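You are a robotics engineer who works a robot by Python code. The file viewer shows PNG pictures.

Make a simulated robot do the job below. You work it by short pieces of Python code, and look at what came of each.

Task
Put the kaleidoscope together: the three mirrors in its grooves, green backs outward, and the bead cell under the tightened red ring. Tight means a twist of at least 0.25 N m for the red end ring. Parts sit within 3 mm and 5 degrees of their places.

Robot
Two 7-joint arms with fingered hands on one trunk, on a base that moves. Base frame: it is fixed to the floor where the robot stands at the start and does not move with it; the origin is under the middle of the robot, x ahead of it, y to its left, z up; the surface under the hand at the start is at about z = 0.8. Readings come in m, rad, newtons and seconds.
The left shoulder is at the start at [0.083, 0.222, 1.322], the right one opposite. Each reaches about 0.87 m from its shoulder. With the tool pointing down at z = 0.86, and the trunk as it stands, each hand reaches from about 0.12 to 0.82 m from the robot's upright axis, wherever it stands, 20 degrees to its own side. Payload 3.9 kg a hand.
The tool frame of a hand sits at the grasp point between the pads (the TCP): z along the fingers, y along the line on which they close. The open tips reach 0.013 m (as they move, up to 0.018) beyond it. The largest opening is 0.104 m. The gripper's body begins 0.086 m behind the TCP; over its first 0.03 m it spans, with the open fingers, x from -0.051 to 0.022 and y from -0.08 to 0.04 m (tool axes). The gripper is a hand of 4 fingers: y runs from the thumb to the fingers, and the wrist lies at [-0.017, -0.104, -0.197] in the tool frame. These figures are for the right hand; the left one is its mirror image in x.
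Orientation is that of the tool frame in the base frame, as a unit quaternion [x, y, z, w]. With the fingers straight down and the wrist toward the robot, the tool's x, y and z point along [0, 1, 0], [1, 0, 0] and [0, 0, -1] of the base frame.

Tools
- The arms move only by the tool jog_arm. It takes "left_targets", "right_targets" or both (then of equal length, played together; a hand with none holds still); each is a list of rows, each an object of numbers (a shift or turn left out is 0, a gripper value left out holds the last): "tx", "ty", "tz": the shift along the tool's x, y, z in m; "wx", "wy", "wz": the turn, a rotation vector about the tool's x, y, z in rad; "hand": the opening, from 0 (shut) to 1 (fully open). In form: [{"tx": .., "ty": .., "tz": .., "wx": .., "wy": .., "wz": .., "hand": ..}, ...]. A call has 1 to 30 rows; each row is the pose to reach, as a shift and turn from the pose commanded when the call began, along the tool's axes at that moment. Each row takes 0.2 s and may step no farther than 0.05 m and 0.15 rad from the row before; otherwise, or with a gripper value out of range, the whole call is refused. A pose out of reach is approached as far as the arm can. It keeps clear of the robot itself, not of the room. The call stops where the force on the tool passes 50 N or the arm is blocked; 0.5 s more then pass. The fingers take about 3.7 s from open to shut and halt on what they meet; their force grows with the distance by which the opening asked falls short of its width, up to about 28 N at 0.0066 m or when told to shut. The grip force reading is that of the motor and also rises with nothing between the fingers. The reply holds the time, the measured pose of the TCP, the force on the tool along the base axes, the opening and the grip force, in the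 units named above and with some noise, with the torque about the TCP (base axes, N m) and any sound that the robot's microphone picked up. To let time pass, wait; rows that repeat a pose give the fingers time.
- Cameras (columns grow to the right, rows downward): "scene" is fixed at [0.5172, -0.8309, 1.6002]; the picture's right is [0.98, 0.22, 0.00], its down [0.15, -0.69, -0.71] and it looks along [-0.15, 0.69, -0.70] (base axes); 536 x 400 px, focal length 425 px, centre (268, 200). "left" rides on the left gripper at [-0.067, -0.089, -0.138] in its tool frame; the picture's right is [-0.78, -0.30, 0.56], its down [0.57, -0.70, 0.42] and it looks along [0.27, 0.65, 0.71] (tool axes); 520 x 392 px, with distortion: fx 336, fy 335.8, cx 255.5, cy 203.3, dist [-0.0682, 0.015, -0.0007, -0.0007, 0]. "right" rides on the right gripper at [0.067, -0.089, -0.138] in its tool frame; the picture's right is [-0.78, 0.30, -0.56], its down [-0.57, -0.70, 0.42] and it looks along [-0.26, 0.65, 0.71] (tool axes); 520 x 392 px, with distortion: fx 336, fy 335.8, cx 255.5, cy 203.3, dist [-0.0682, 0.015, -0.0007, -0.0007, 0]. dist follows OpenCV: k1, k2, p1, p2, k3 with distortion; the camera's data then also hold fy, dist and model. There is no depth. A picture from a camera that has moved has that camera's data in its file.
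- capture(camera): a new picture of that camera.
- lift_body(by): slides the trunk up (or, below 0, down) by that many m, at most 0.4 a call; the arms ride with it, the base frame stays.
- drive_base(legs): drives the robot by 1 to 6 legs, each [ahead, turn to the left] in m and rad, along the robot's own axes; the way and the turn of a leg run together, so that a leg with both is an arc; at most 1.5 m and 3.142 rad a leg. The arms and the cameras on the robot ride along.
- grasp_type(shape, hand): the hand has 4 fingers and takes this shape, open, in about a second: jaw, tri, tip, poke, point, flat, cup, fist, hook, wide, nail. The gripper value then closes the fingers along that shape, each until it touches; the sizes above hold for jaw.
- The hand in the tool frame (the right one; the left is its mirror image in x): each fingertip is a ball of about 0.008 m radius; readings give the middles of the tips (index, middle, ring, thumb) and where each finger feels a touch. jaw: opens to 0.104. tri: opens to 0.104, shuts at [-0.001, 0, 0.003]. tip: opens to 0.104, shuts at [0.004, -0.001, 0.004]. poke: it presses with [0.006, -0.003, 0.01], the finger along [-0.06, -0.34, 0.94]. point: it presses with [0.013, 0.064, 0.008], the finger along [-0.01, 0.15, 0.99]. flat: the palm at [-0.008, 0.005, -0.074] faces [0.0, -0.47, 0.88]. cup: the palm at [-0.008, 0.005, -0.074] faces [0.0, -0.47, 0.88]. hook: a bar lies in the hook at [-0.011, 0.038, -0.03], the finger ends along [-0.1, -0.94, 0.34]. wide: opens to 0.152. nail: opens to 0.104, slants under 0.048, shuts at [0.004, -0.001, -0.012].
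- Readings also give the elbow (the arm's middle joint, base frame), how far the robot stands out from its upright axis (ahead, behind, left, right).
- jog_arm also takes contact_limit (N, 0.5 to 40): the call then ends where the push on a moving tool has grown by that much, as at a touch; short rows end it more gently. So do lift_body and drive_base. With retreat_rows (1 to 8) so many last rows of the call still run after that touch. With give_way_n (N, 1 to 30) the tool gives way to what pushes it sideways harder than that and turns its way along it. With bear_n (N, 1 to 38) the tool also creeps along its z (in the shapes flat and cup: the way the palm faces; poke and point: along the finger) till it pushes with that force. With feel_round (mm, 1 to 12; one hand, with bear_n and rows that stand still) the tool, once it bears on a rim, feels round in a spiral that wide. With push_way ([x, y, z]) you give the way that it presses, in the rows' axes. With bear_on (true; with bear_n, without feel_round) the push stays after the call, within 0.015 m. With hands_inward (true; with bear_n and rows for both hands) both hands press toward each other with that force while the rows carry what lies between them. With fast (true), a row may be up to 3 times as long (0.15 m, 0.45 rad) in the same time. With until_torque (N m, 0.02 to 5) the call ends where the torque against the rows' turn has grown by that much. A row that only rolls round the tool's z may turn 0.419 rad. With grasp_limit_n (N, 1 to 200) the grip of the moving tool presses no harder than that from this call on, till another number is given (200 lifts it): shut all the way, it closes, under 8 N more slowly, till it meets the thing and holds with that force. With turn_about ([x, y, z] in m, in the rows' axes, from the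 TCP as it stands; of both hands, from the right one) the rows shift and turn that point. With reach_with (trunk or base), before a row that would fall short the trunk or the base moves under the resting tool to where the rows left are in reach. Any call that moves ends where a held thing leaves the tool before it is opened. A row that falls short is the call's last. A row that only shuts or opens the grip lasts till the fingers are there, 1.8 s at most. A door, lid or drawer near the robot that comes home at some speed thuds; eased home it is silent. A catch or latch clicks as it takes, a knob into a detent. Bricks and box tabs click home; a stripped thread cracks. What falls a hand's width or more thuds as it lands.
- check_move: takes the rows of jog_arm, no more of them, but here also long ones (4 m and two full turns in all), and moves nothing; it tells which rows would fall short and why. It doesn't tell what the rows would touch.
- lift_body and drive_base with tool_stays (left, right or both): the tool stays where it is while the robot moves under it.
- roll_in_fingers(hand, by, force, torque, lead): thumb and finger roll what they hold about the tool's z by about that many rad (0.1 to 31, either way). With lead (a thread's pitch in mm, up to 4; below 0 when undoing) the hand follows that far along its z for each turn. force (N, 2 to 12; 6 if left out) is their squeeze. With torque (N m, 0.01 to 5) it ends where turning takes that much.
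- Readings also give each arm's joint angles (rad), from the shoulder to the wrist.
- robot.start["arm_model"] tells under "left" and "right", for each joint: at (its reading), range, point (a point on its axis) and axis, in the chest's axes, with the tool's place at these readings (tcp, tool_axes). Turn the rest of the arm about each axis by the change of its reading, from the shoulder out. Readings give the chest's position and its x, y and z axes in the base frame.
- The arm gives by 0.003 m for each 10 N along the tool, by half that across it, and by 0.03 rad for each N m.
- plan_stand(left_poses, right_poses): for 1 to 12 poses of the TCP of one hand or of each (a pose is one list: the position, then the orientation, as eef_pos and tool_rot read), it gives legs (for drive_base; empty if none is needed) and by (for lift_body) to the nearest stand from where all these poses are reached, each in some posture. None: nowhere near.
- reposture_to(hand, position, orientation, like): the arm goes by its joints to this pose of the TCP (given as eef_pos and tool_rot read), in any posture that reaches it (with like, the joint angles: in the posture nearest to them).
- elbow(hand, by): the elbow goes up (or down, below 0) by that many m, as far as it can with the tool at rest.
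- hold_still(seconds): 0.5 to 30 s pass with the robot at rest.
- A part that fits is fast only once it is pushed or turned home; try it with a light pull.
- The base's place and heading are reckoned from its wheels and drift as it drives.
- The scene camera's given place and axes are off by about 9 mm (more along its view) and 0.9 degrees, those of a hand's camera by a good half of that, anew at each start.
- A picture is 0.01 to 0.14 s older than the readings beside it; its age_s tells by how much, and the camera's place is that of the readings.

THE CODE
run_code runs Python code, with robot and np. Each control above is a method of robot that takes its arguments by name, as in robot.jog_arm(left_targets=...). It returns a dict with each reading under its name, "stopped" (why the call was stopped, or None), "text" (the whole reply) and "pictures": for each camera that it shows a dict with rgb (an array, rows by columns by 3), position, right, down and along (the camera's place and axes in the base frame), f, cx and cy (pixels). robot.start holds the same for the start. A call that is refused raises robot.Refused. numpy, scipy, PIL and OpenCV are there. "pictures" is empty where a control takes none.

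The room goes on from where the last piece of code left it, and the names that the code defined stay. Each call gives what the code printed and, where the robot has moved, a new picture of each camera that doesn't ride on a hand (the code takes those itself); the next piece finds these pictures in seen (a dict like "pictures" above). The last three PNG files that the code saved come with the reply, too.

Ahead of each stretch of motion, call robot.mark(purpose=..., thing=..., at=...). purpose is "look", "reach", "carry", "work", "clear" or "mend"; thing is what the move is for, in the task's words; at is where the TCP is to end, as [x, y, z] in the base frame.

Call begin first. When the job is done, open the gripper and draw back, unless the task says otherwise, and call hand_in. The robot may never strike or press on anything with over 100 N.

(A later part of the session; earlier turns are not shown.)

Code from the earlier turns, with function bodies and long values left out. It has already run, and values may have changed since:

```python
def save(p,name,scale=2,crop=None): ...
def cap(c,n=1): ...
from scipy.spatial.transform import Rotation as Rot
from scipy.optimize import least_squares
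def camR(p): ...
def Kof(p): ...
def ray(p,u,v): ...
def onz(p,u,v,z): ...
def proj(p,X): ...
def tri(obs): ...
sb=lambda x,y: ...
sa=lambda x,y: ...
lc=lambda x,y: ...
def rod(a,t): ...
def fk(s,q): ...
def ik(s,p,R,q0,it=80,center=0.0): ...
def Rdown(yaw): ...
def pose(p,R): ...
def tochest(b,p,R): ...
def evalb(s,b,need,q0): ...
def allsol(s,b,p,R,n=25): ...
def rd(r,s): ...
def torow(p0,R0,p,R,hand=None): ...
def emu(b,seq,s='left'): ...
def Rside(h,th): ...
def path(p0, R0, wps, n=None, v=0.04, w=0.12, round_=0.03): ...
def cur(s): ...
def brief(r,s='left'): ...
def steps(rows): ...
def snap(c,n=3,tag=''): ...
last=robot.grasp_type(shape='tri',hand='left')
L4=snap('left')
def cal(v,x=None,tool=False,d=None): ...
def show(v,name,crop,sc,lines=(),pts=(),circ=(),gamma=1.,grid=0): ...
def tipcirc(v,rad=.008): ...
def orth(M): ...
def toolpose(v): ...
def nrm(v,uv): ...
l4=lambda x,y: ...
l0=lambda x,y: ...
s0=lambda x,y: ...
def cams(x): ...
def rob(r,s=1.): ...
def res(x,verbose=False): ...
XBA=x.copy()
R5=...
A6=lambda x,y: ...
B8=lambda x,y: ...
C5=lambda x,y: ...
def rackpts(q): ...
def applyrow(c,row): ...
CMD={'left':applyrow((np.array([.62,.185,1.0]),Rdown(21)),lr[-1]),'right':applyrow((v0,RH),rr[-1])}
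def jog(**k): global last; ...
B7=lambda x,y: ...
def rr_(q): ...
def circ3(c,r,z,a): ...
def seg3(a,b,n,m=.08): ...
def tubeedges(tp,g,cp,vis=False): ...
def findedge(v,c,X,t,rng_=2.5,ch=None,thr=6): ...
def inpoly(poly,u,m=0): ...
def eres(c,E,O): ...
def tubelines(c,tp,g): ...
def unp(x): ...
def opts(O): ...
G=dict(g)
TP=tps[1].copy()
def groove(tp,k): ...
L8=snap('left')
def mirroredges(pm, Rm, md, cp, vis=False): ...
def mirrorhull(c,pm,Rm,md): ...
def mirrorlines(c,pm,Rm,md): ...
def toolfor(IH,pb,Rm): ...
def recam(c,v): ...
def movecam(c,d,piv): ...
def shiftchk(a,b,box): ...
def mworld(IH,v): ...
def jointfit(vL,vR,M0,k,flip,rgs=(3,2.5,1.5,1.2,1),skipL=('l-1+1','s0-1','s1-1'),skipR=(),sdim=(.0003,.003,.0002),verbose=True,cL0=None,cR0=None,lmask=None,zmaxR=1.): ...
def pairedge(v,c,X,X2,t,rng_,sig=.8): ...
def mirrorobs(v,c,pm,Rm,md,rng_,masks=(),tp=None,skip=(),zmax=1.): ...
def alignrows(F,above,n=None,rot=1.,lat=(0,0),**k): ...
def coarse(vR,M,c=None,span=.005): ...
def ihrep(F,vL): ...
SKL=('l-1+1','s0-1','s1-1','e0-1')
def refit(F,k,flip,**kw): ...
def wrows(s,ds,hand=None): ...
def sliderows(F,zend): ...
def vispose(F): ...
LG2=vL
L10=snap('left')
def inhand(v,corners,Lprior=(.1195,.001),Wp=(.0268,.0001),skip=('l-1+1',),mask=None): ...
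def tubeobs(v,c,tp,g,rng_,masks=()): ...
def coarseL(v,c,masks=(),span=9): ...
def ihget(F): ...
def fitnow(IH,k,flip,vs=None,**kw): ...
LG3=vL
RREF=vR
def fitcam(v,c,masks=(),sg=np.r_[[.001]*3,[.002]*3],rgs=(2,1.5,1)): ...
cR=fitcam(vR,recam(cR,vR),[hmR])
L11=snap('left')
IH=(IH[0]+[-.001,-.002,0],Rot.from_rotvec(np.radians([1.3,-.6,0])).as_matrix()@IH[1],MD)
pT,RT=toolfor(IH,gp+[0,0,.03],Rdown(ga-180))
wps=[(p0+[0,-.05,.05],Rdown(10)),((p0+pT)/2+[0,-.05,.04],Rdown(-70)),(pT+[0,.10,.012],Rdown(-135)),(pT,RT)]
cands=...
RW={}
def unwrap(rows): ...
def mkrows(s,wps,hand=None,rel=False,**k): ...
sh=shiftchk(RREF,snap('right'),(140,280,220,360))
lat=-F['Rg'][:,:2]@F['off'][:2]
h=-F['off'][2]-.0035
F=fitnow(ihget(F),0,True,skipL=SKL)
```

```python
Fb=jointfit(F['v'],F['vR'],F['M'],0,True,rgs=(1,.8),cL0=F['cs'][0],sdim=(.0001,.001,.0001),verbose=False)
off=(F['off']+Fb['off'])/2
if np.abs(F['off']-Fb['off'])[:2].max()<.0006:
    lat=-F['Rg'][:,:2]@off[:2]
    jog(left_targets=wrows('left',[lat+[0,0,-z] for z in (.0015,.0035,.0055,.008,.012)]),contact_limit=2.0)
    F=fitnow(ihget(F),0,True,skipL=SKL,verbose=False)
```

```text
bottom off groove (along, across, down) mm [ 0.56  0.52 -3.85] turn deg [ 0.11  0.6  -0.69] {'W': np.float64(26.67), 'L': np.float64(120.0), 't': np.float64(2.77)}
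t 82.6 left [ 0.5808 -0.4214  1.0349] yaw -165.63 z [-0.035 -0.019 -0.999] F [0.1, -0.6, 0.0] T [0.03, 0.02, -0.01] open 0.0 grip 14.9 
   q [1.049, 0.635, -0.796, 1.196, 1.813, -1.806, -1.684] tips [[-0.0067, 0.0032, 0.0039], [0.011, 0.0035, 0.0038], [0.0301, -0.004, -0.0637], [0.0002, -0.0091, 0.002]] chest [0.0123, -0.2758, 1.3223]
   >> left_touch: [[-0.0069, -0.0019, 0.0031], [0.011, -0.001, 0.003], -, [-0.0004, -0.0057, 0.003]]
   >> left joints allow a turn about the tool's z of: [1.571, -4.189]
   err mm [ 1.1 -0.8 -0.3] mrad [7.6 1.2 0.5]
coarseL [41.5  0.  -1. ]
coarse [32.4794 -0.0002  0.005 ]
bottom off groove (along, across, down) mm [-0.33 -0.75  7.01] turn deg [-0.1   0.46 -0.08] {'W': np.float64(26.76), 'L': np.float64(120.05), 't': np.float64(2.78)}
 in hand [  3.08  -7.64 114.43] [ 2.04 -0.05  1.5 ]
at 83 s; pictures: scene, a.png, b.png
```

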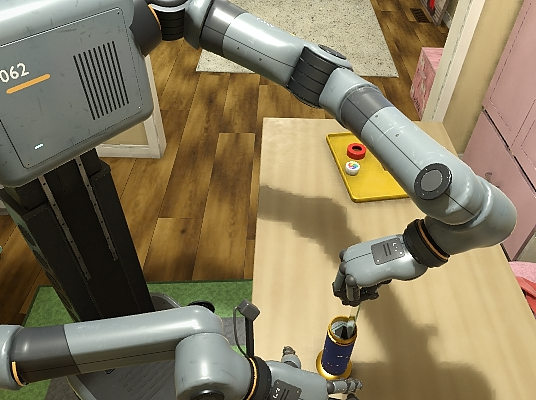

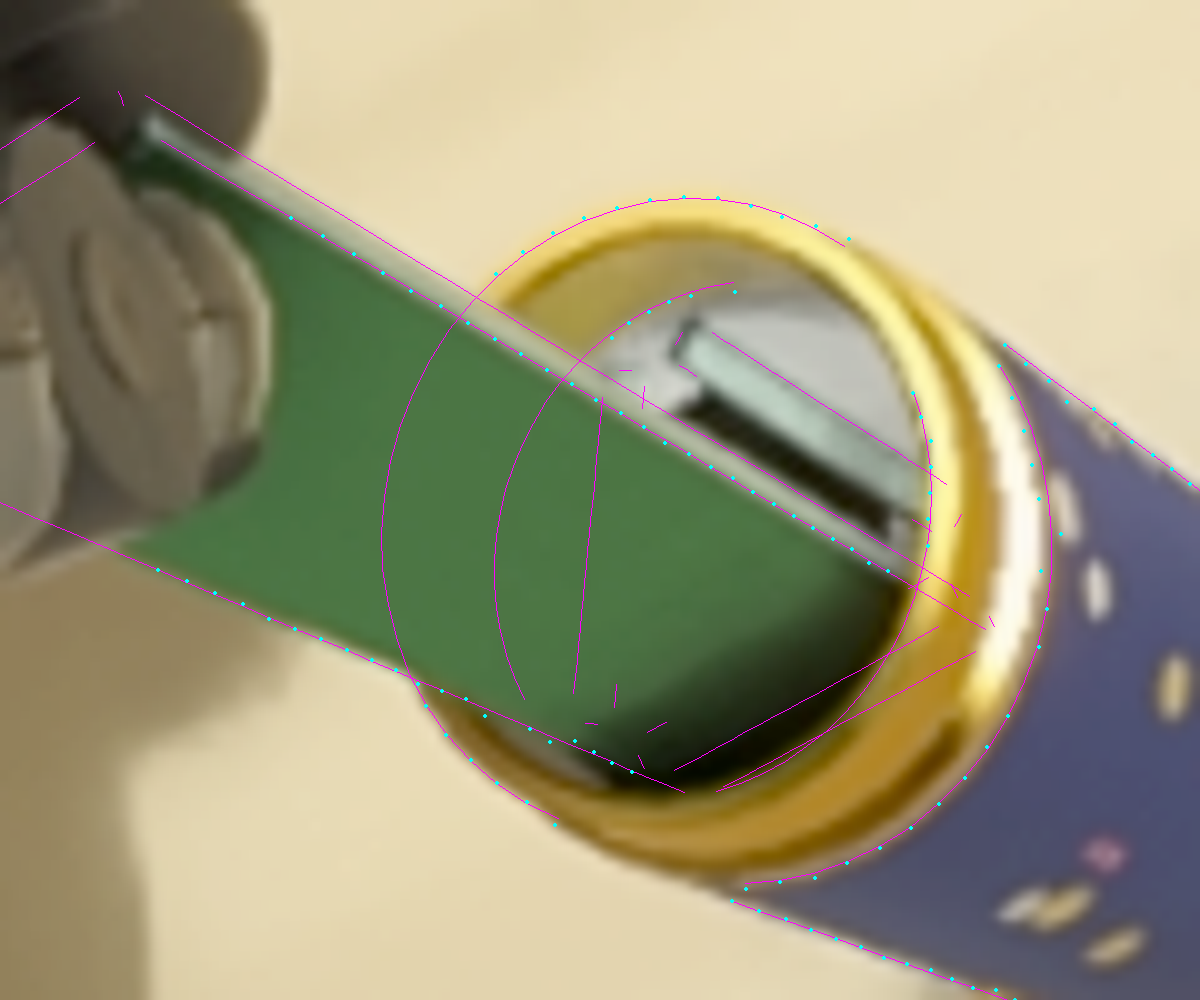

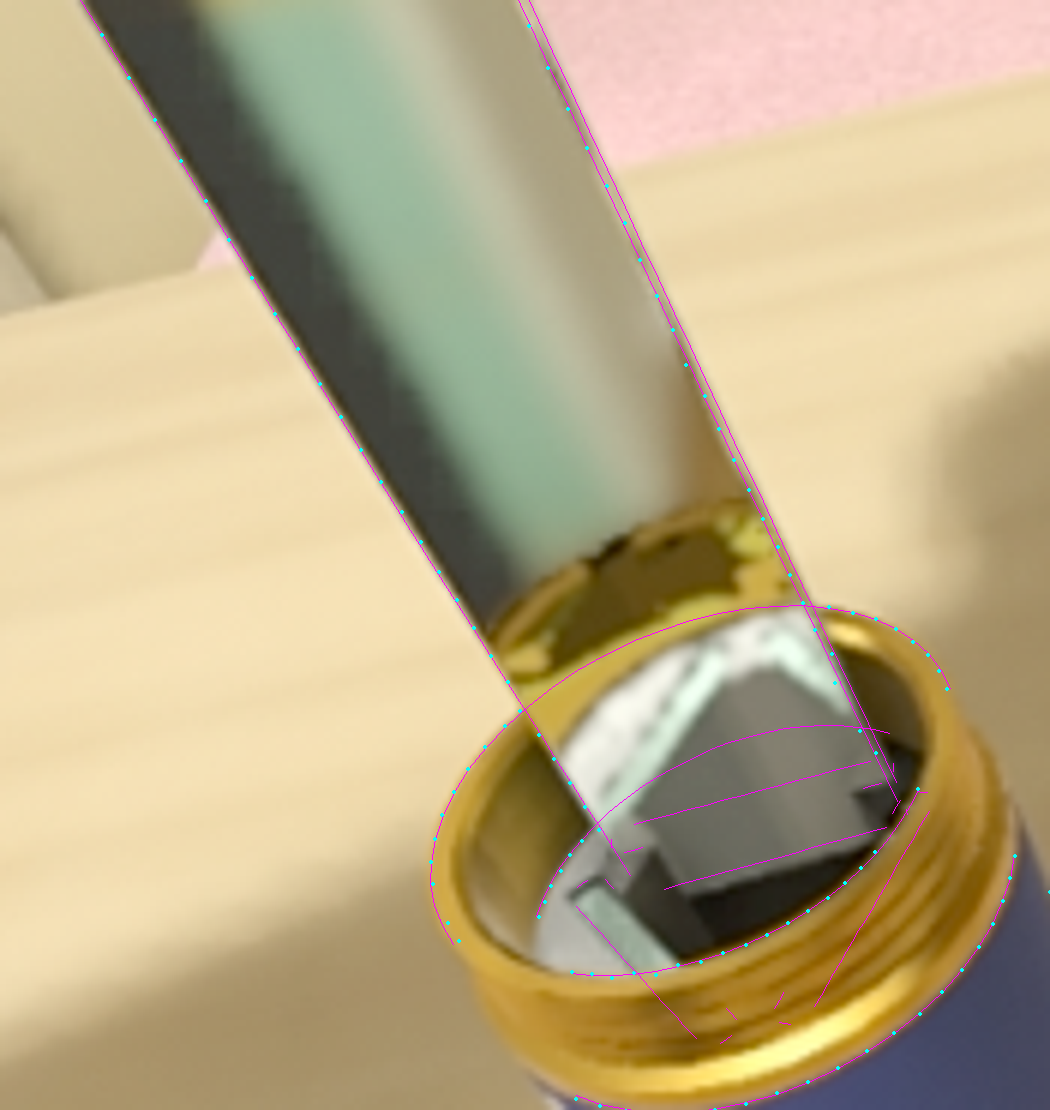

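```python
print(vispose(F)[0])
z0=cur('left')[0][2];h=z0-.9565;n=int(np.ceil(h/.005));lat=-.5*F['Rg'][:,:2]@(F['off'][:2]+np.array([-.11*np.radians(F['ang'][1]),.11*np.radians(F['ang'][0])]))
jog(left_targets=wrows('left',[lat*min(1,(i+1)/4)+[0,0,-h*(i+1)/n] for i in range(n)]),contact_limit=3.0)
vR=snap('right');show(vR,'c.png',(0,80,240,370),3,lines=tubelines(cR,TP,G),gamma=.7)
sh=shiftchk(RREF,vR,(140,280,220,360));print(sh)
if not last['stopped'] and cur('left')[0][2]<.961 and np.abs(sh[1]).max()<1.5:
    p,R=cur('left')
    robot.mark(purpose='clear',thing='third mirror',at=[float(p[0]),float(p[1])+.02,1.0])
    rows=wrows('left',[[0,0,.001],[0,0,.002],[0,0,.003],[0,0,.006],[0,.002,.018],[0,.01,.035],[0,.02,.045]],hand=.3)
    jog(left_targets=rows)
    vL=snap('left');vR=snap('right');show(vL,'a.png',(180,180,410,392),5,gamma=.6);show(vR,'b.png',(70,170,190,280),8,lines=tubelines(cR,TP,G),gamma=.55)
```

```text
[ 0.583  -0.4218  1.0337]
t 86.1 left [ 0.5788 -0.4222  0.9573] yaw -165.63 z [-0.036 -0.02  -0.999] F [-0.1, -0.1, -0.3] T [0.03, 0.02, -0.01] open 0.0 grip 14.7 
   q [0.995, 0.534, -0.846, 1.038, 1.719, -1.726, -1.826] tips [[-0.0067, 0.0032, 0.0039], [0.011, 0.0035, 0.0038], [0.0301, -0.004, -0.0637], [0.0002, -0.0091, 0.002]] chest [0.0123, -0.2758, 1.3223]
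   >> left_touch: [[-0.007, -0.0022, 0.0035], [0.0119, -0.0012, 0.0029], -, [-0.0002, -0.0047, 0.0035]]
   >> left joints allow a turn about the tool's z of: [1.396, -3.491]
   err mm [-0.7 -0.3  0.5] mrad [6.1 2.4 0.5]
(0.97, array([-0.28,  0.06], dtype=float32))
t 88.0 left [ 0.5797 -0.4025  1.0021] yaw -165.47 z [-0.033 -0.023 -0.999] F [-0.5, 0.9, 0.3] T [0.0, 0.01, -0.02] open 0.0306 grip 0.1 
   q [0.988, 0.66, -0.819, 1.222, 1.794, -1.765, -1.731] tips [[-0.0094, 0.0233, 0.0041], [0.011, 0.0225, 0.0038], [0.0302, -0.0077, -0.054], [0.0007, -0.0251, 0.0029]] chest [0.0122, -0.2756, 1.322]
   >> left joints allow a turn about the tool's z of: [1.571, -4.189]
   err mm [ 0.3 -0.8  0.4] mrad [ 3.7 -0.7  3.4]
at 88 s; pictures: scene, c.png, a.png, b.png
```

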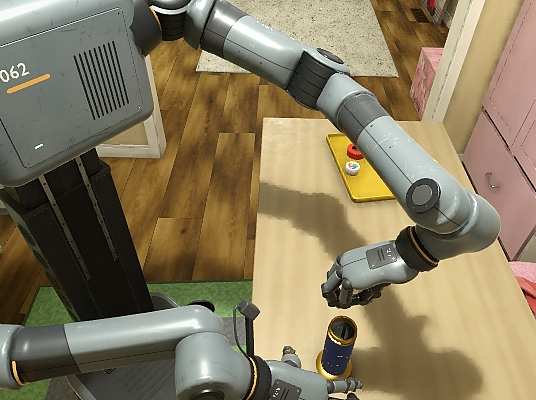

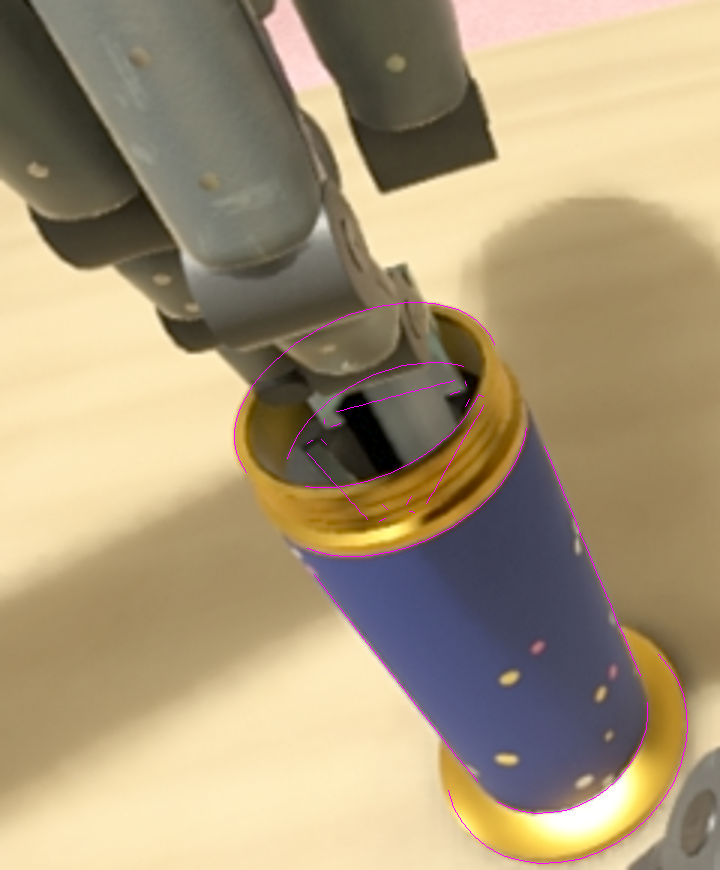

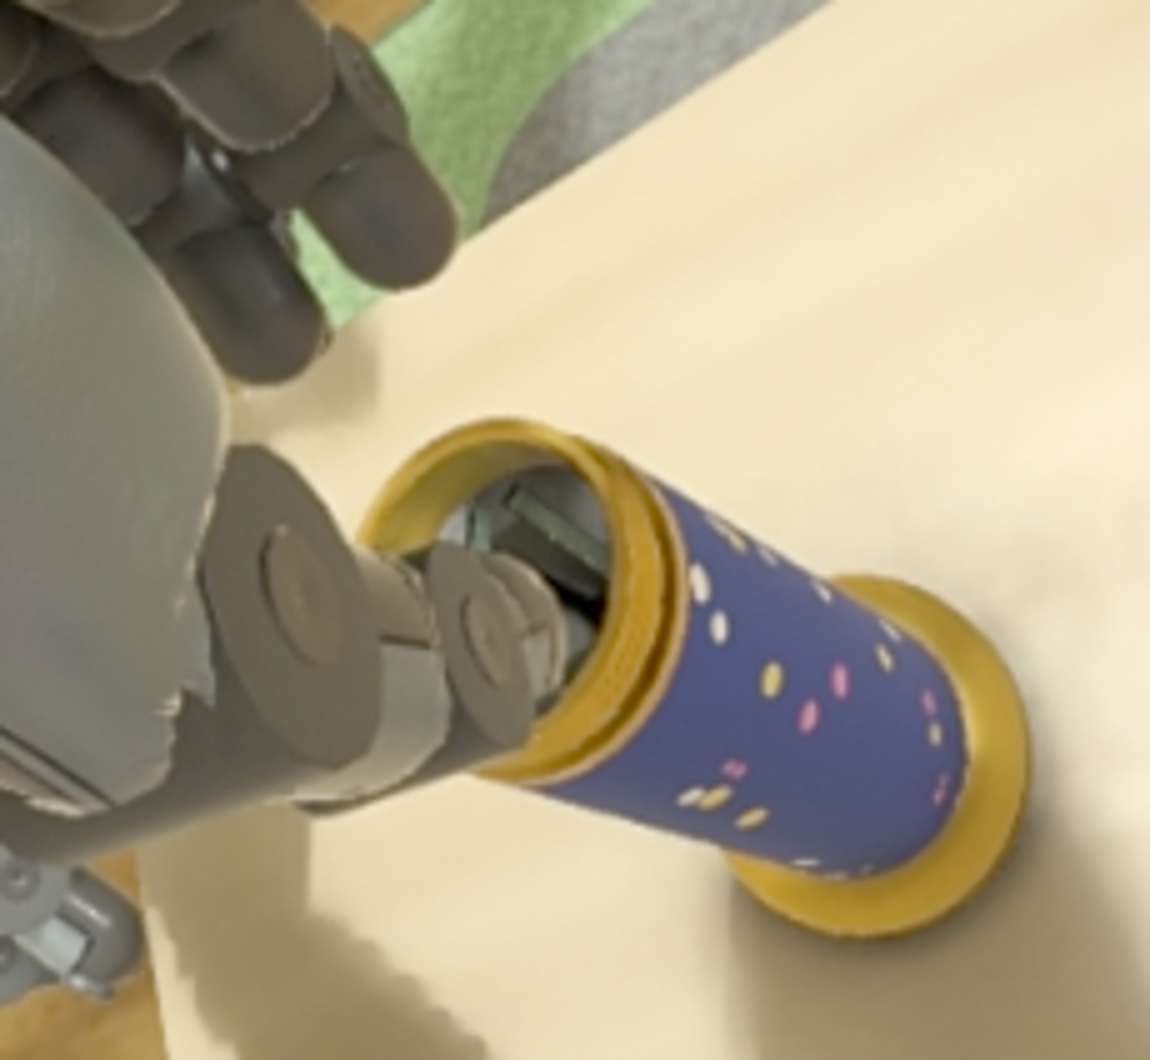

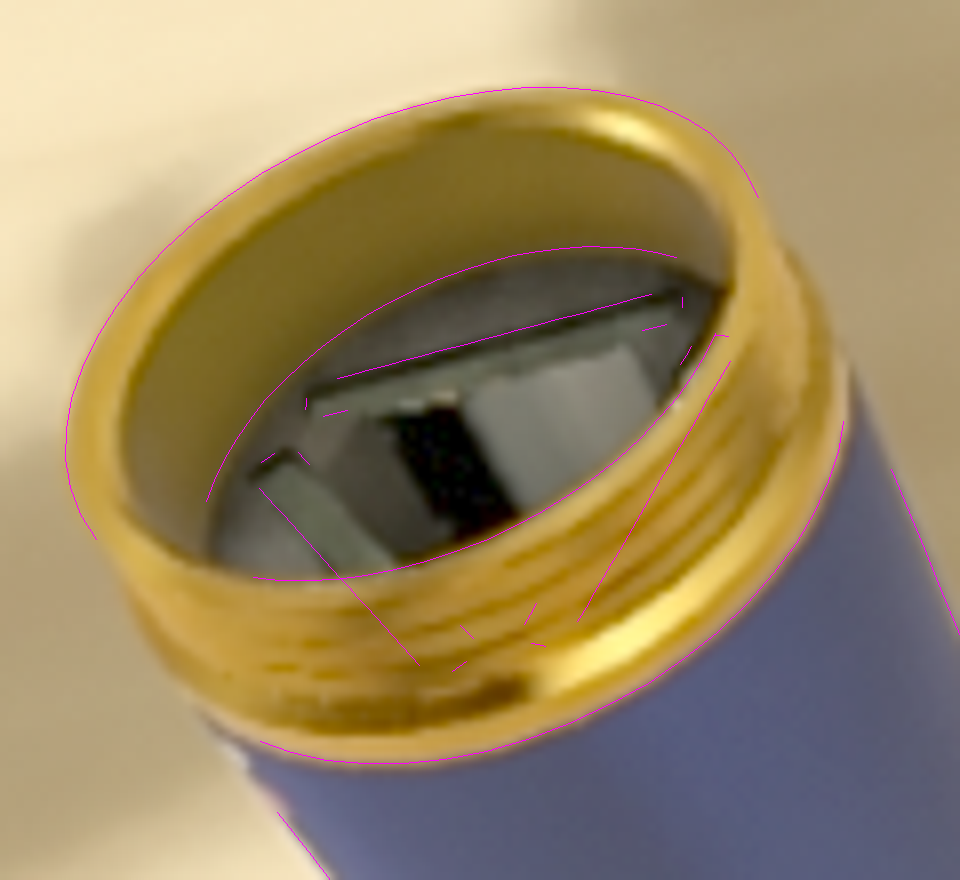

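```python
FILLED=[0,1,2]
C=cams(XBA)
print('cell',tri([(C[0],*l0(703,535)[1:]),(cal(L4),*C5(1085,455))]))
print('ring',tri([(cal(L4),*C5(580,440)),(cal(LG3),370+562/8,300+510/8),(cal(L11),350+703/7,270+687/7)]))
a=np.concatenate([np.concatenate([v['rgb'][290:392,260:520] for v in vs],1) for vs in((L4,L8),(LG2,L10),(LG3,L11))],0);save(a,'a.png',3)
save(seen['scene'],'b.png',14,(335,135,380,185))
```

```text
cell (array([0.56  , 0.1518, 0.8225]), [np.float64(0.00036389357121749253), np.float64(0.0003638935712175273)])
ring (array([0.5636, 0.2377, 0.8235]), [np.float64(0.0012885272325103953), np.float64(0.0010798089492119027), np.float64(0.002159524873090673)])
at 88 s; pictures: a.png, b.png
```

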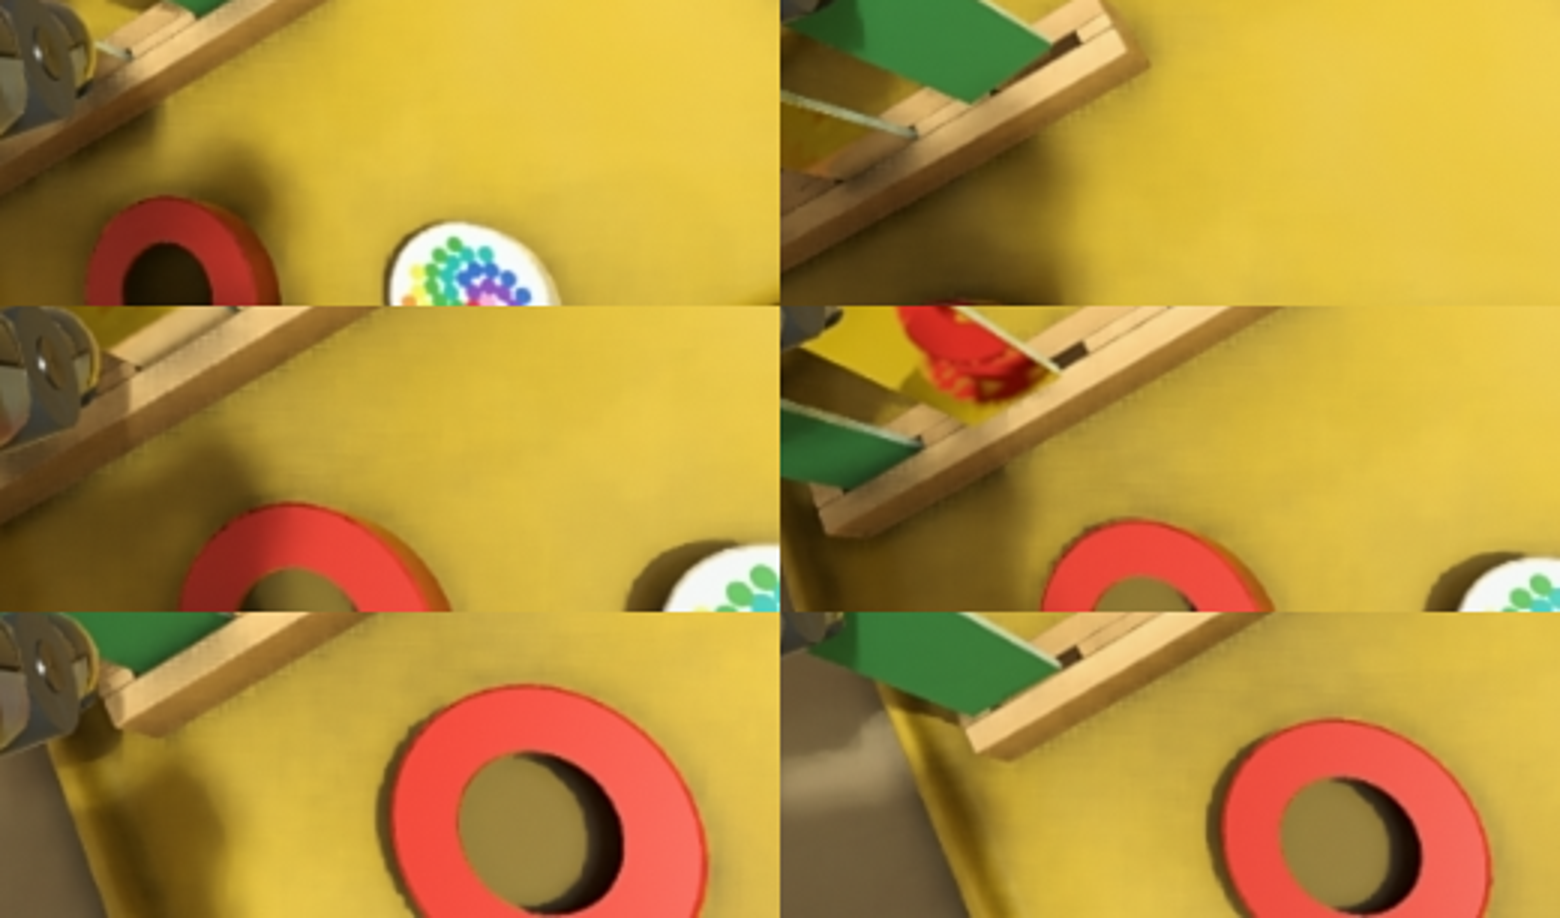

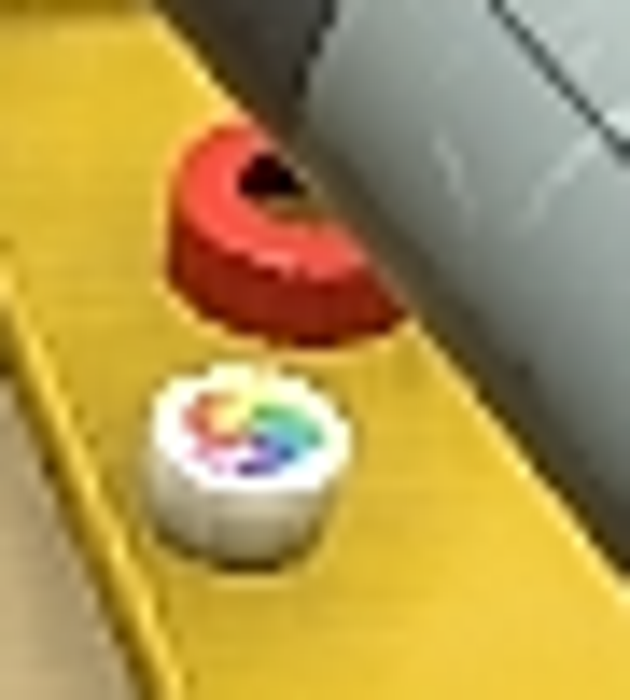

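```python
cell=np.array([.560,.152,.827]);Rc_=Rdown(-50)
robot.mark(purpose='reach',thing='bead cell',at=[.56,.152,.825])
p0=CMD['left'][0]
rows=mkrows('left',[(p0+[0,.06,.015],Rdown(-152)),(cell+[0,-.04,.085],Rc_),(cell+[0,0,.045],Rc_)],round_=.025,hand=.62)
t=robot.check_move(left_targets=rows+[torow(*CMD['left'],cell-[0,0,.005],Rc_)])['text'];print(len(rows),steps(rows),t)
if t.startswith('every'):
    jog(left_targets=rows)
    LC=snap('left');vR=snap('right');show(LC,'a.png',(220,210,400,370),6);save(LC,'l.png');show(vR,'b.png',(70,170,190,280),8,gamma=.8);RREF=vR
```

```text
20 (np.float64(0.03285855549984733), np.float64(0.11913457398033137)) every row is in reach
left fingertips at the last pose, as now bent (base frame): [[0.567, 0.129, 0.819], [0.583, 0.142, 0.819], [0.578, 0.177, 0.877], [0.543, 0.172, 0.82]]
t 93.1 left [0.5613 0.1505 0.8716] yaw -50.23 z [-0.     0.006 -1.   ] F [-0.6, -0.4, -0.2] T [0.03, 0.01, 0.0] open 0.0637 grip 0.2 
   q [-0.665, 1.403, 0.068, 1.393, 2.365, -0.7, -1.381] tips [[-0.0099, 0.0397, 0.0035], [0.011, 0.0395, 0.0037], [0.0302, -0.0077, -0.054], [-0.0006, -0.0407, 0.0029]] chest [0.0107, -0.2752, 1.3215]
   >> left joints allow a turn about the tool's z of: [2.269, -0.698]
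   err mm [ 1.3 -1.5 -0.4] mrad [ 6.3  0.2 -4. ]
at 93 s; pictures: scene, a.png, l.png, b.png
```

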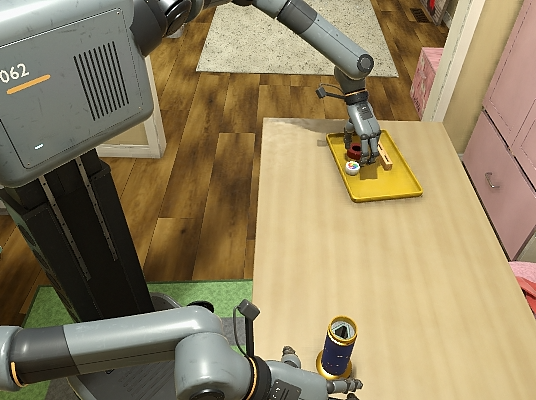

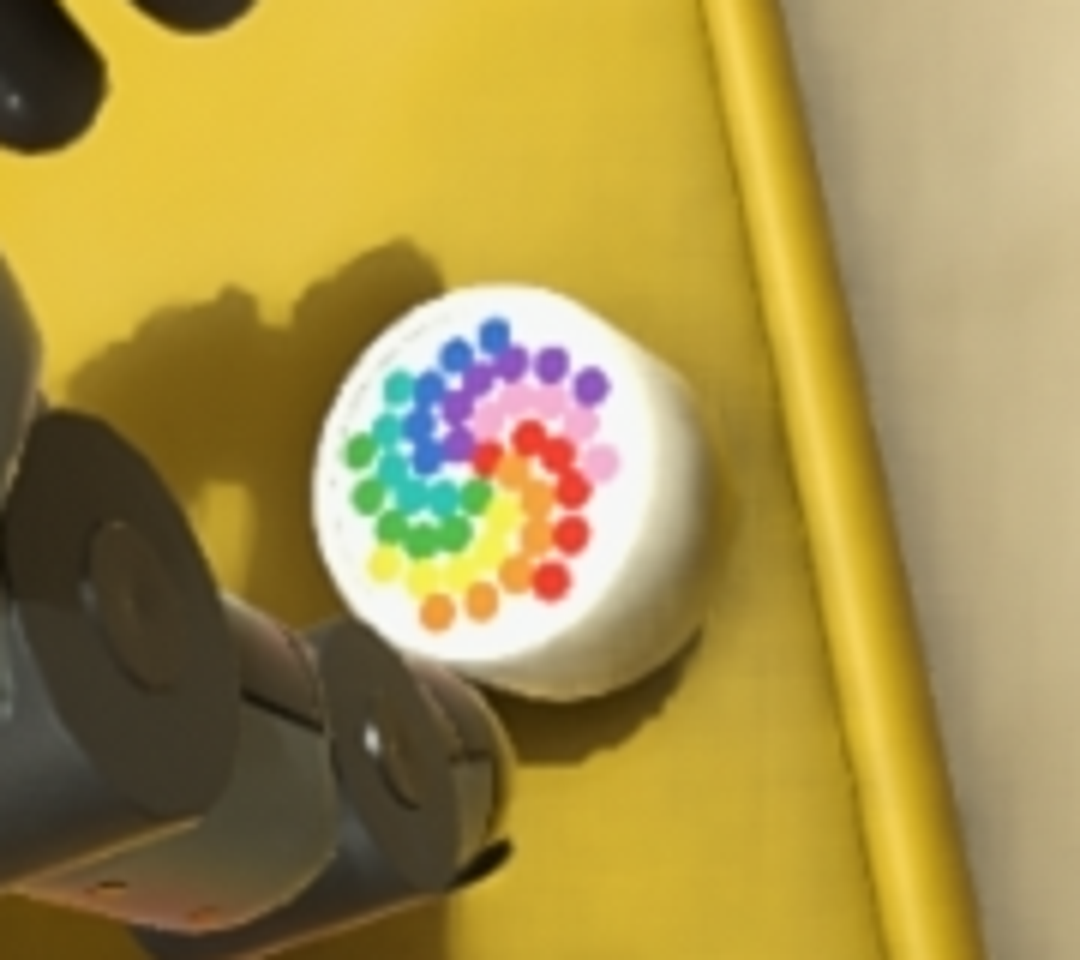

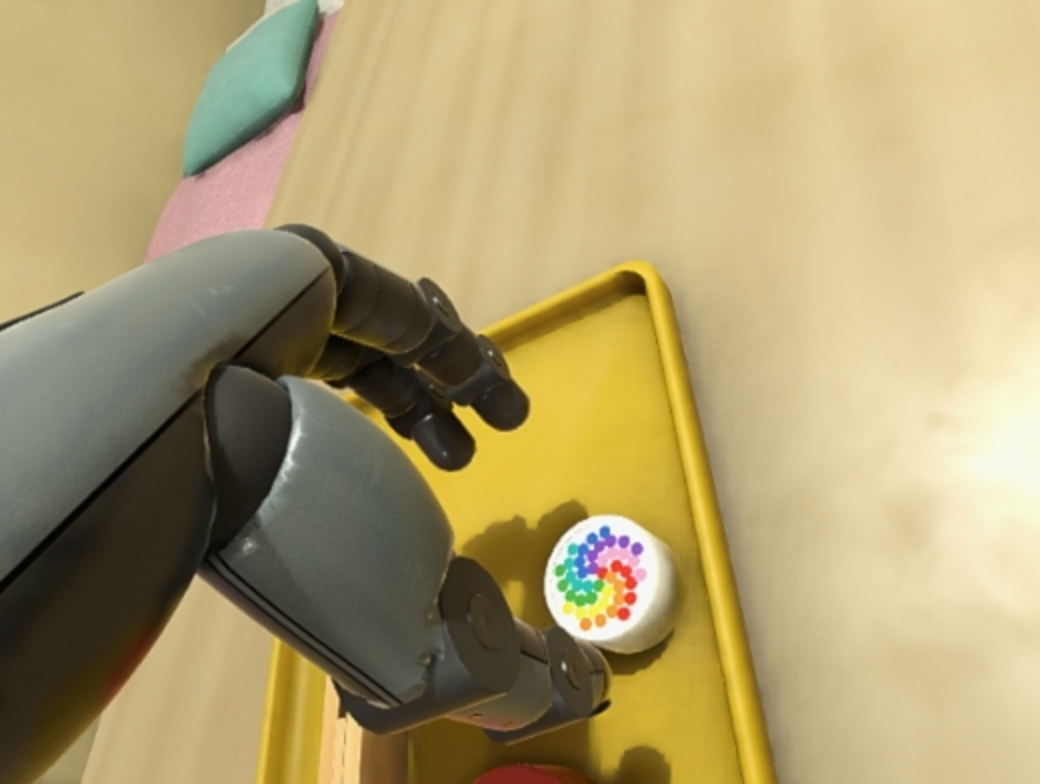

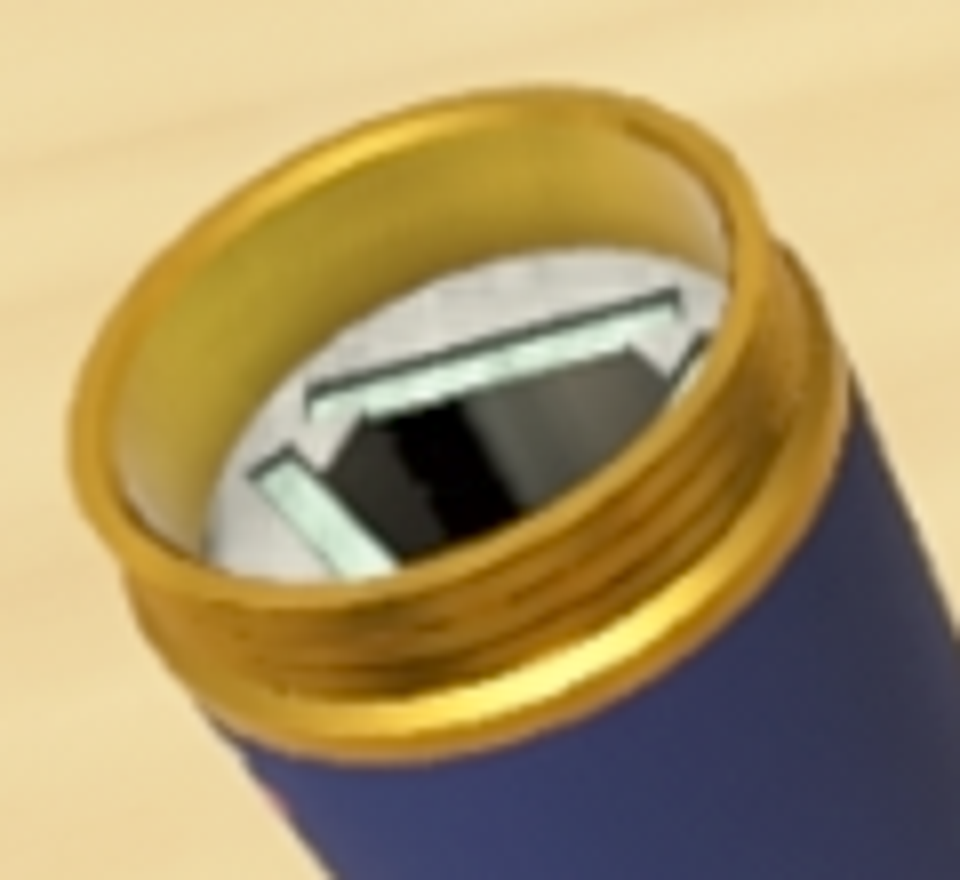

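```python
D6=lambda x,y:(220+x/6,210+y/6)
zs=[]
for a,b in [((1057,356),(360,452)),((1032,375),(368,497)),((1108,375),(400,387)),((1148,412),(457,356)),((1172,442),(494,336)),((997,402),(383,566))]:
    X,e=tri([(cal(L4),*C5(*a)),(cal(LC),*D6(*b))]);zs.append(X[2]);print(X,round(e[0],4))
print('LG2',tri([(cal(LG2),260+762/3,290+(578-306)/3),(cal(LC),*D6(360,452))]),'L10',tri([(cal(L10),260+(1539-780)/3,290+(586-306)/3),(cal(LC),*D6(360,452))]))
def cyledges(ct,ax,R,H,cp,Rin=None):
    # ct: middle of the top, ax: unit axis pointing up
    d=cp-ct;e1=d-ax*(d@ax);D=np.linalg.norm(e1);e1/=D;e2=np.cross(ax,e1);E={}
    def cc(c,r,a,b,n):
        t=np.radians(np.linspace(a,b,n))[:,None];return c+r*(np.cos(t)*e1+np.sin(t)*e2),-np.sin(t)*e1+np.cos(t)*e2
    lim=np.degrees(np.arccos(min(1,R/D)))
    E['tf']=cc(ct,R,lim+5,355-lim,36);E['tn']=cc(ct,R,-lim+15,lim-15,20);E['bn']=cc(ct-ax*H,R,-lim+8,lim-8,24)
    for s in(-1,1):
        o=R*(np.cos(np.radians(lim))*e1+s*np.sin(np.radians(lim))*e2);E['s%d'%s]=seg3(ct+o,ct+o-ax*H,8,.15)
    if Rin:E['hole']=cc(ct,Rin,0,350,36)
    return E
def cylobs(v,c,E,rg,masks=(),ch=None,skip=()):
    O={}
    for k,(X,t) in E.items():
        if k in skip:continue
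        u,n,ok=findedge(v,c,X,t,rg,(ch or {}).get(k))
        for m in masks:ok&=~inpoly(m,u,1.5)
        O[k]=(u,n,ok)
    return O
zt=float(np.mean(zs));c=cal(LC);x=np.r_[onz(c,*D6(486,473),zt)[:2],.02,.021];UP=np.array([0,0,1.])
thumb=[D6(*p) for p in[(200,580),(350,605),(420,650),(500,700),(530,900),(200,900)]]
for rg in(2.5,1.5,1):
    O=cylobs(LC,c,cyledges(np.r_[x[:2],zt],UP,x[2],x[3],c['position']),rg,[thumb])
    x=least_squares(lambda x:rob(eres(c,cyledges(np.r_[x[:2],zt],UP,x[2],x[3],c['position']),O)/.4),x,x_scale=.001).x
print(x,zt);cell=np.r_[x[:2],zt];CR,CHt=x[2:4]
show(LC,'a.png',(255,245,355,340),10,lines=[proj(c,X) for X,t in cyledges(cell,UP,CR,CHt,c['position']).values()],pts=opts(O))
p,R=cur('left');print('in tool',R.T@(cell-p))
```

```text
[0.5743 0.1521 0.8246] 0.0004
[0.5718 0.1565 0.8248] 0.0003
[0.571  0.1447 0.8253] 0.0006
[0.5655 0.1401 0.8242] 0.0005
[0.5612 0.1375 0.8249] 0.0004
[0.5682 0.163  0.8243] 0.0001
LG2 (array([0.5735, 0.1523, 0.8255]), [np.float64(0.0003971455761285486), np.float64(0.0003971455761283748)]) L10 (array([0.5733, 0.1519, 0.8258]), [np.float64(2.168370477773983e-05), np.float64(2.168370477775862e-05)])
[0.5595 0.1512 0.0198 0.0222] 0.8246831392042683
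in tool [-0.0011 -0.0014  0.0469]
at 93 s; pictures: a.png
```

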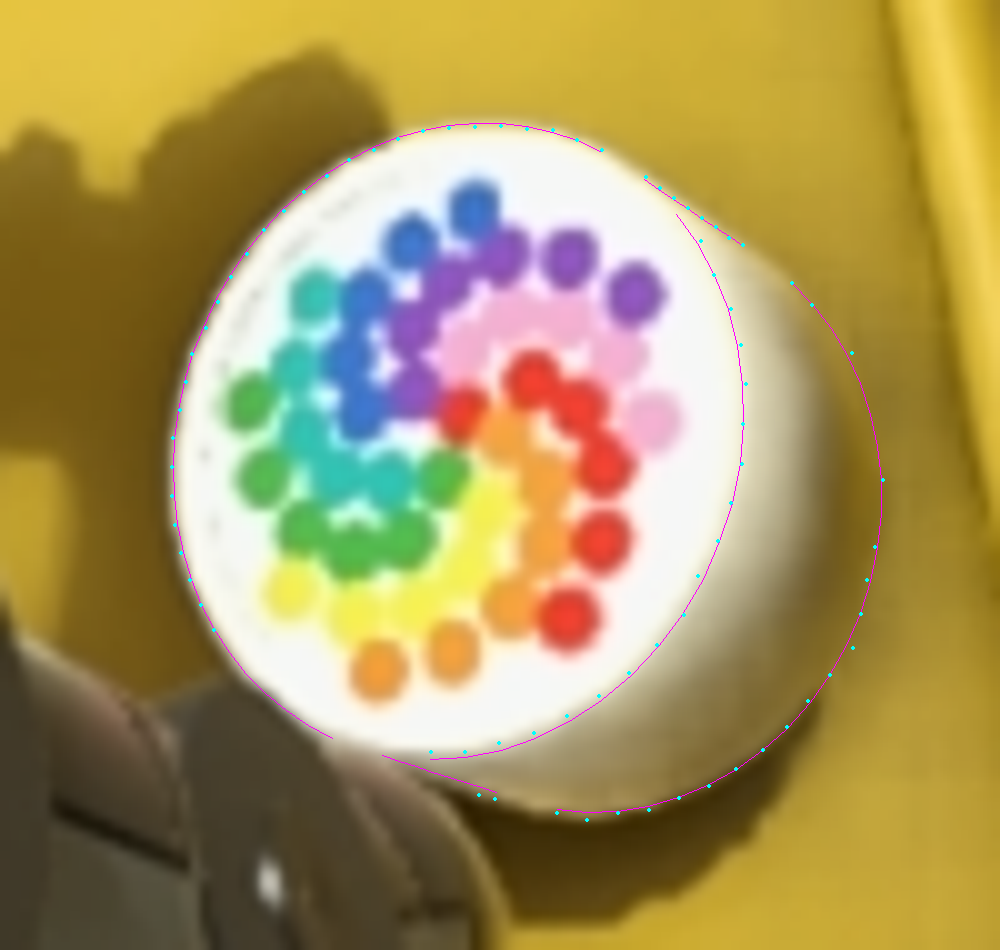

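```python
d=R.T@(cell-p)-[.0003,.001,-.0028]
rows=[dict(tx=d[0]*a,ty=d[1]*a,tz=d[2]*b) for a,b in((.5,.2),(1,.55),(1,.85),(1,1),(1,1))];rows.append(dict(rows[-1],hand=0.))
jog(left_targets=rows,grasp_limit_n=9)
LC2=snap('left');show(LC2,'a.png',(170,180,350,340),6,circ=tipcirc(LC2))
```

```text
t 96.5 left [0.5578 0.1512 0.8246] yaw -50.23 z [-0.     0.006 -1.   ] F [0.5, -0.1, 0.3] T [0.01, 0.02, -0.01] open 0.031 grip 8.6 
   q [-0.506, 1.276, -0.04, 1.274, 2.269, -0.726, -1.426] tips [[-0.0096, 0.021, 0.0041], [0.0107, 0.0214, 0.0042], [0.0299, -0.008, -0.0585], [-0.0004, -0.0274, 0.0031]] chest [0.0107, -0.2752, 1.3215]
   >> left_mean force: [-0.05, -0.04, 0.09]
   >> left_touch: [[-0.0063, 0.0172, 0.0039], [0.0076, 0.0169, 0.0039], -, [0.0014, -0.0201, 0.0035]]
   >> right_mean force: [-0.05, 0.04, 0.1]
   >> left joints allow a turn about the tool's z of: [2.094, -0.873]
   err mm [ 0.4 -1.7  2.3] mrad [ 6.3  0.2 -4. ]
at 96 s; pictures: scene, a.png
```

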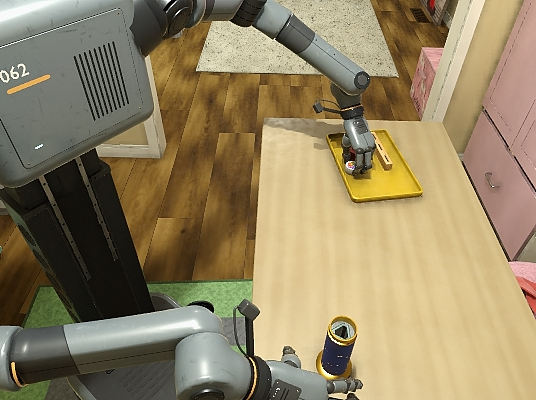

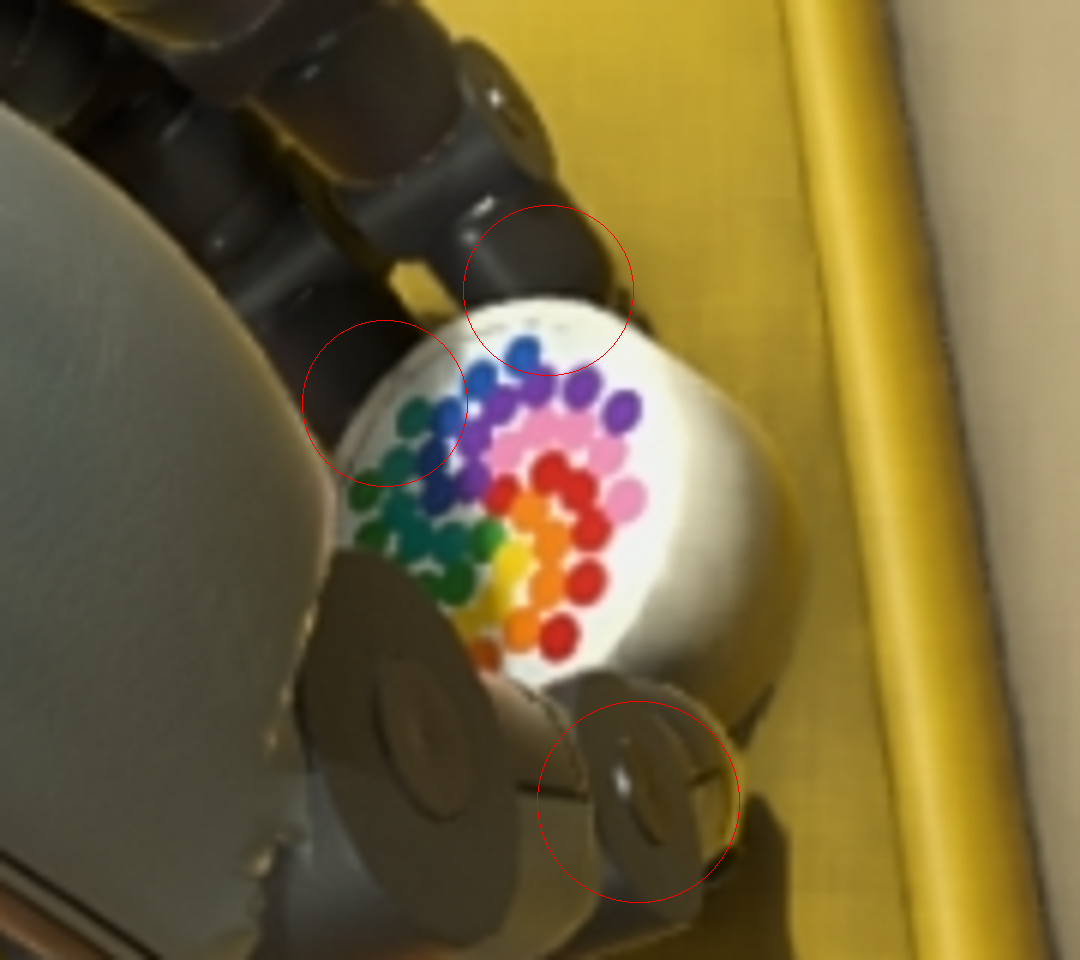

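```python
E6=lambda x,y:(170+x/6,180+y/6)
BP=[((494,336),(523,356)),((457,356),(481,379)),((553,364),(583,386)),((591,386),(623,411)),((602,463),(626,500)),((571,535),(586,582)),((551,581),(558,637)),((400,387),(414,417)),((360,452),(367,489)),((487,460),(503,495))]
BX=np.array([onz(cal(LC),*D6(*a),cell[2])-cell for a,b in BP])@Rc_;BU=np.array([E6(*b) for a,b in BP])
def cellpnp(v,BU):
    ct=cal(v,tool=True);so=least_squares(lambda x:(proj(ct,x[:3]+BX@Rot.from_rotvec(x[3:]).as_matrix().T)-BU).ravel(),np.zeros(6),x_scale=.001)
    print('cell top in tool',so.x[:3]*1e3,np.degrees(so.x[3:]),so.fun.std());return so.x
xc=cellpnp(LC2,BU)
Rt=Rdown(-70);pT=np.r_[TP[:2],TP[2]+.022+.008]-Rt@np.r_[0,-.002,-.001]+[-.002,0,.0015]
robot.mark(purpose='carry',thing='bead cell',at=[float(pT[0]),float(pT[1]),.953])
p0=CMD['left'][0]
rows=mkrows('left',[(p0+[0,0,.04],Rc_),(p0+[0,-.08,.11],Rc_),(pT+[0,.07,.03],Rt),(pT+[0,0,.015],Rt),(pT,Rt)],round_=.018)
t=robot.check_move(left_targets=rows)['text'];print(len(rows),steps(rows),t)
sh=shiftchk(R5,snap('right'),(140,280,220,360));print(sh)
if t.startswith('every') and xc[2]<.0012 and np.abs(sh[1]).max()<1.5:
    jog(left_targets=rows)
    vL=snap('left');vR=snap('right');show(vL,'a.png',(170,180,400,370),5);show(vR,'b.png',(20,100,200,290),6)
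```

```text
cell top in tool [ 1.494   1.6639 -0.386 ] [0.1342 0.8792 1.1508] 0.16070855352885613
19 (np.float64(0.038572458723946976), np.float64(0.03072152189421023)) every row is in reach
left fingertips at the last pose, as now bent (base frame): [[0.573, -0.453, 0.966], [0.592, -0.447, 0.966], [0.6, -0.413, 1.029], [0.565, -0.404, 0.967]]
(0.98, array([0.45, 0.35], dtype=float32))
t 100.8 left [ 0.5744 -0.4294  0.969 ] yaw -69.96 z [-0.002  0.002 -1.   ] F [0.1, 0.2, -0.2] T [-0.01, -0.02, 0.02] open 0.0303 grip 8.9 
   q [0.531, 0.867, -0.785, 1.902, 0.874, -0.969, 0.185] tips [[-0.0096, 0.021, 0.0041], [0.0107, 0.0214, 0.0042], [0.0297, -0.004, -0.0649], [-0.0004, -0.0274, 0.0031]] chest [0.0108, -0.2754, 1.3219]
   >> left_touch: [[-0.0069, 0.0175, 0.0045], [0.0076, 0.0169, 0.0039], -, [0.0004, -0.0214, 0.0029]]
   >> left joints allow a turn about the tool's z of: [3.142, -1.745]
   err mm [-0.1  0.3 -1.5] mrad [1.6 2.3 0.6]
at 101 s; pictures: scene, a.png, b.png
```

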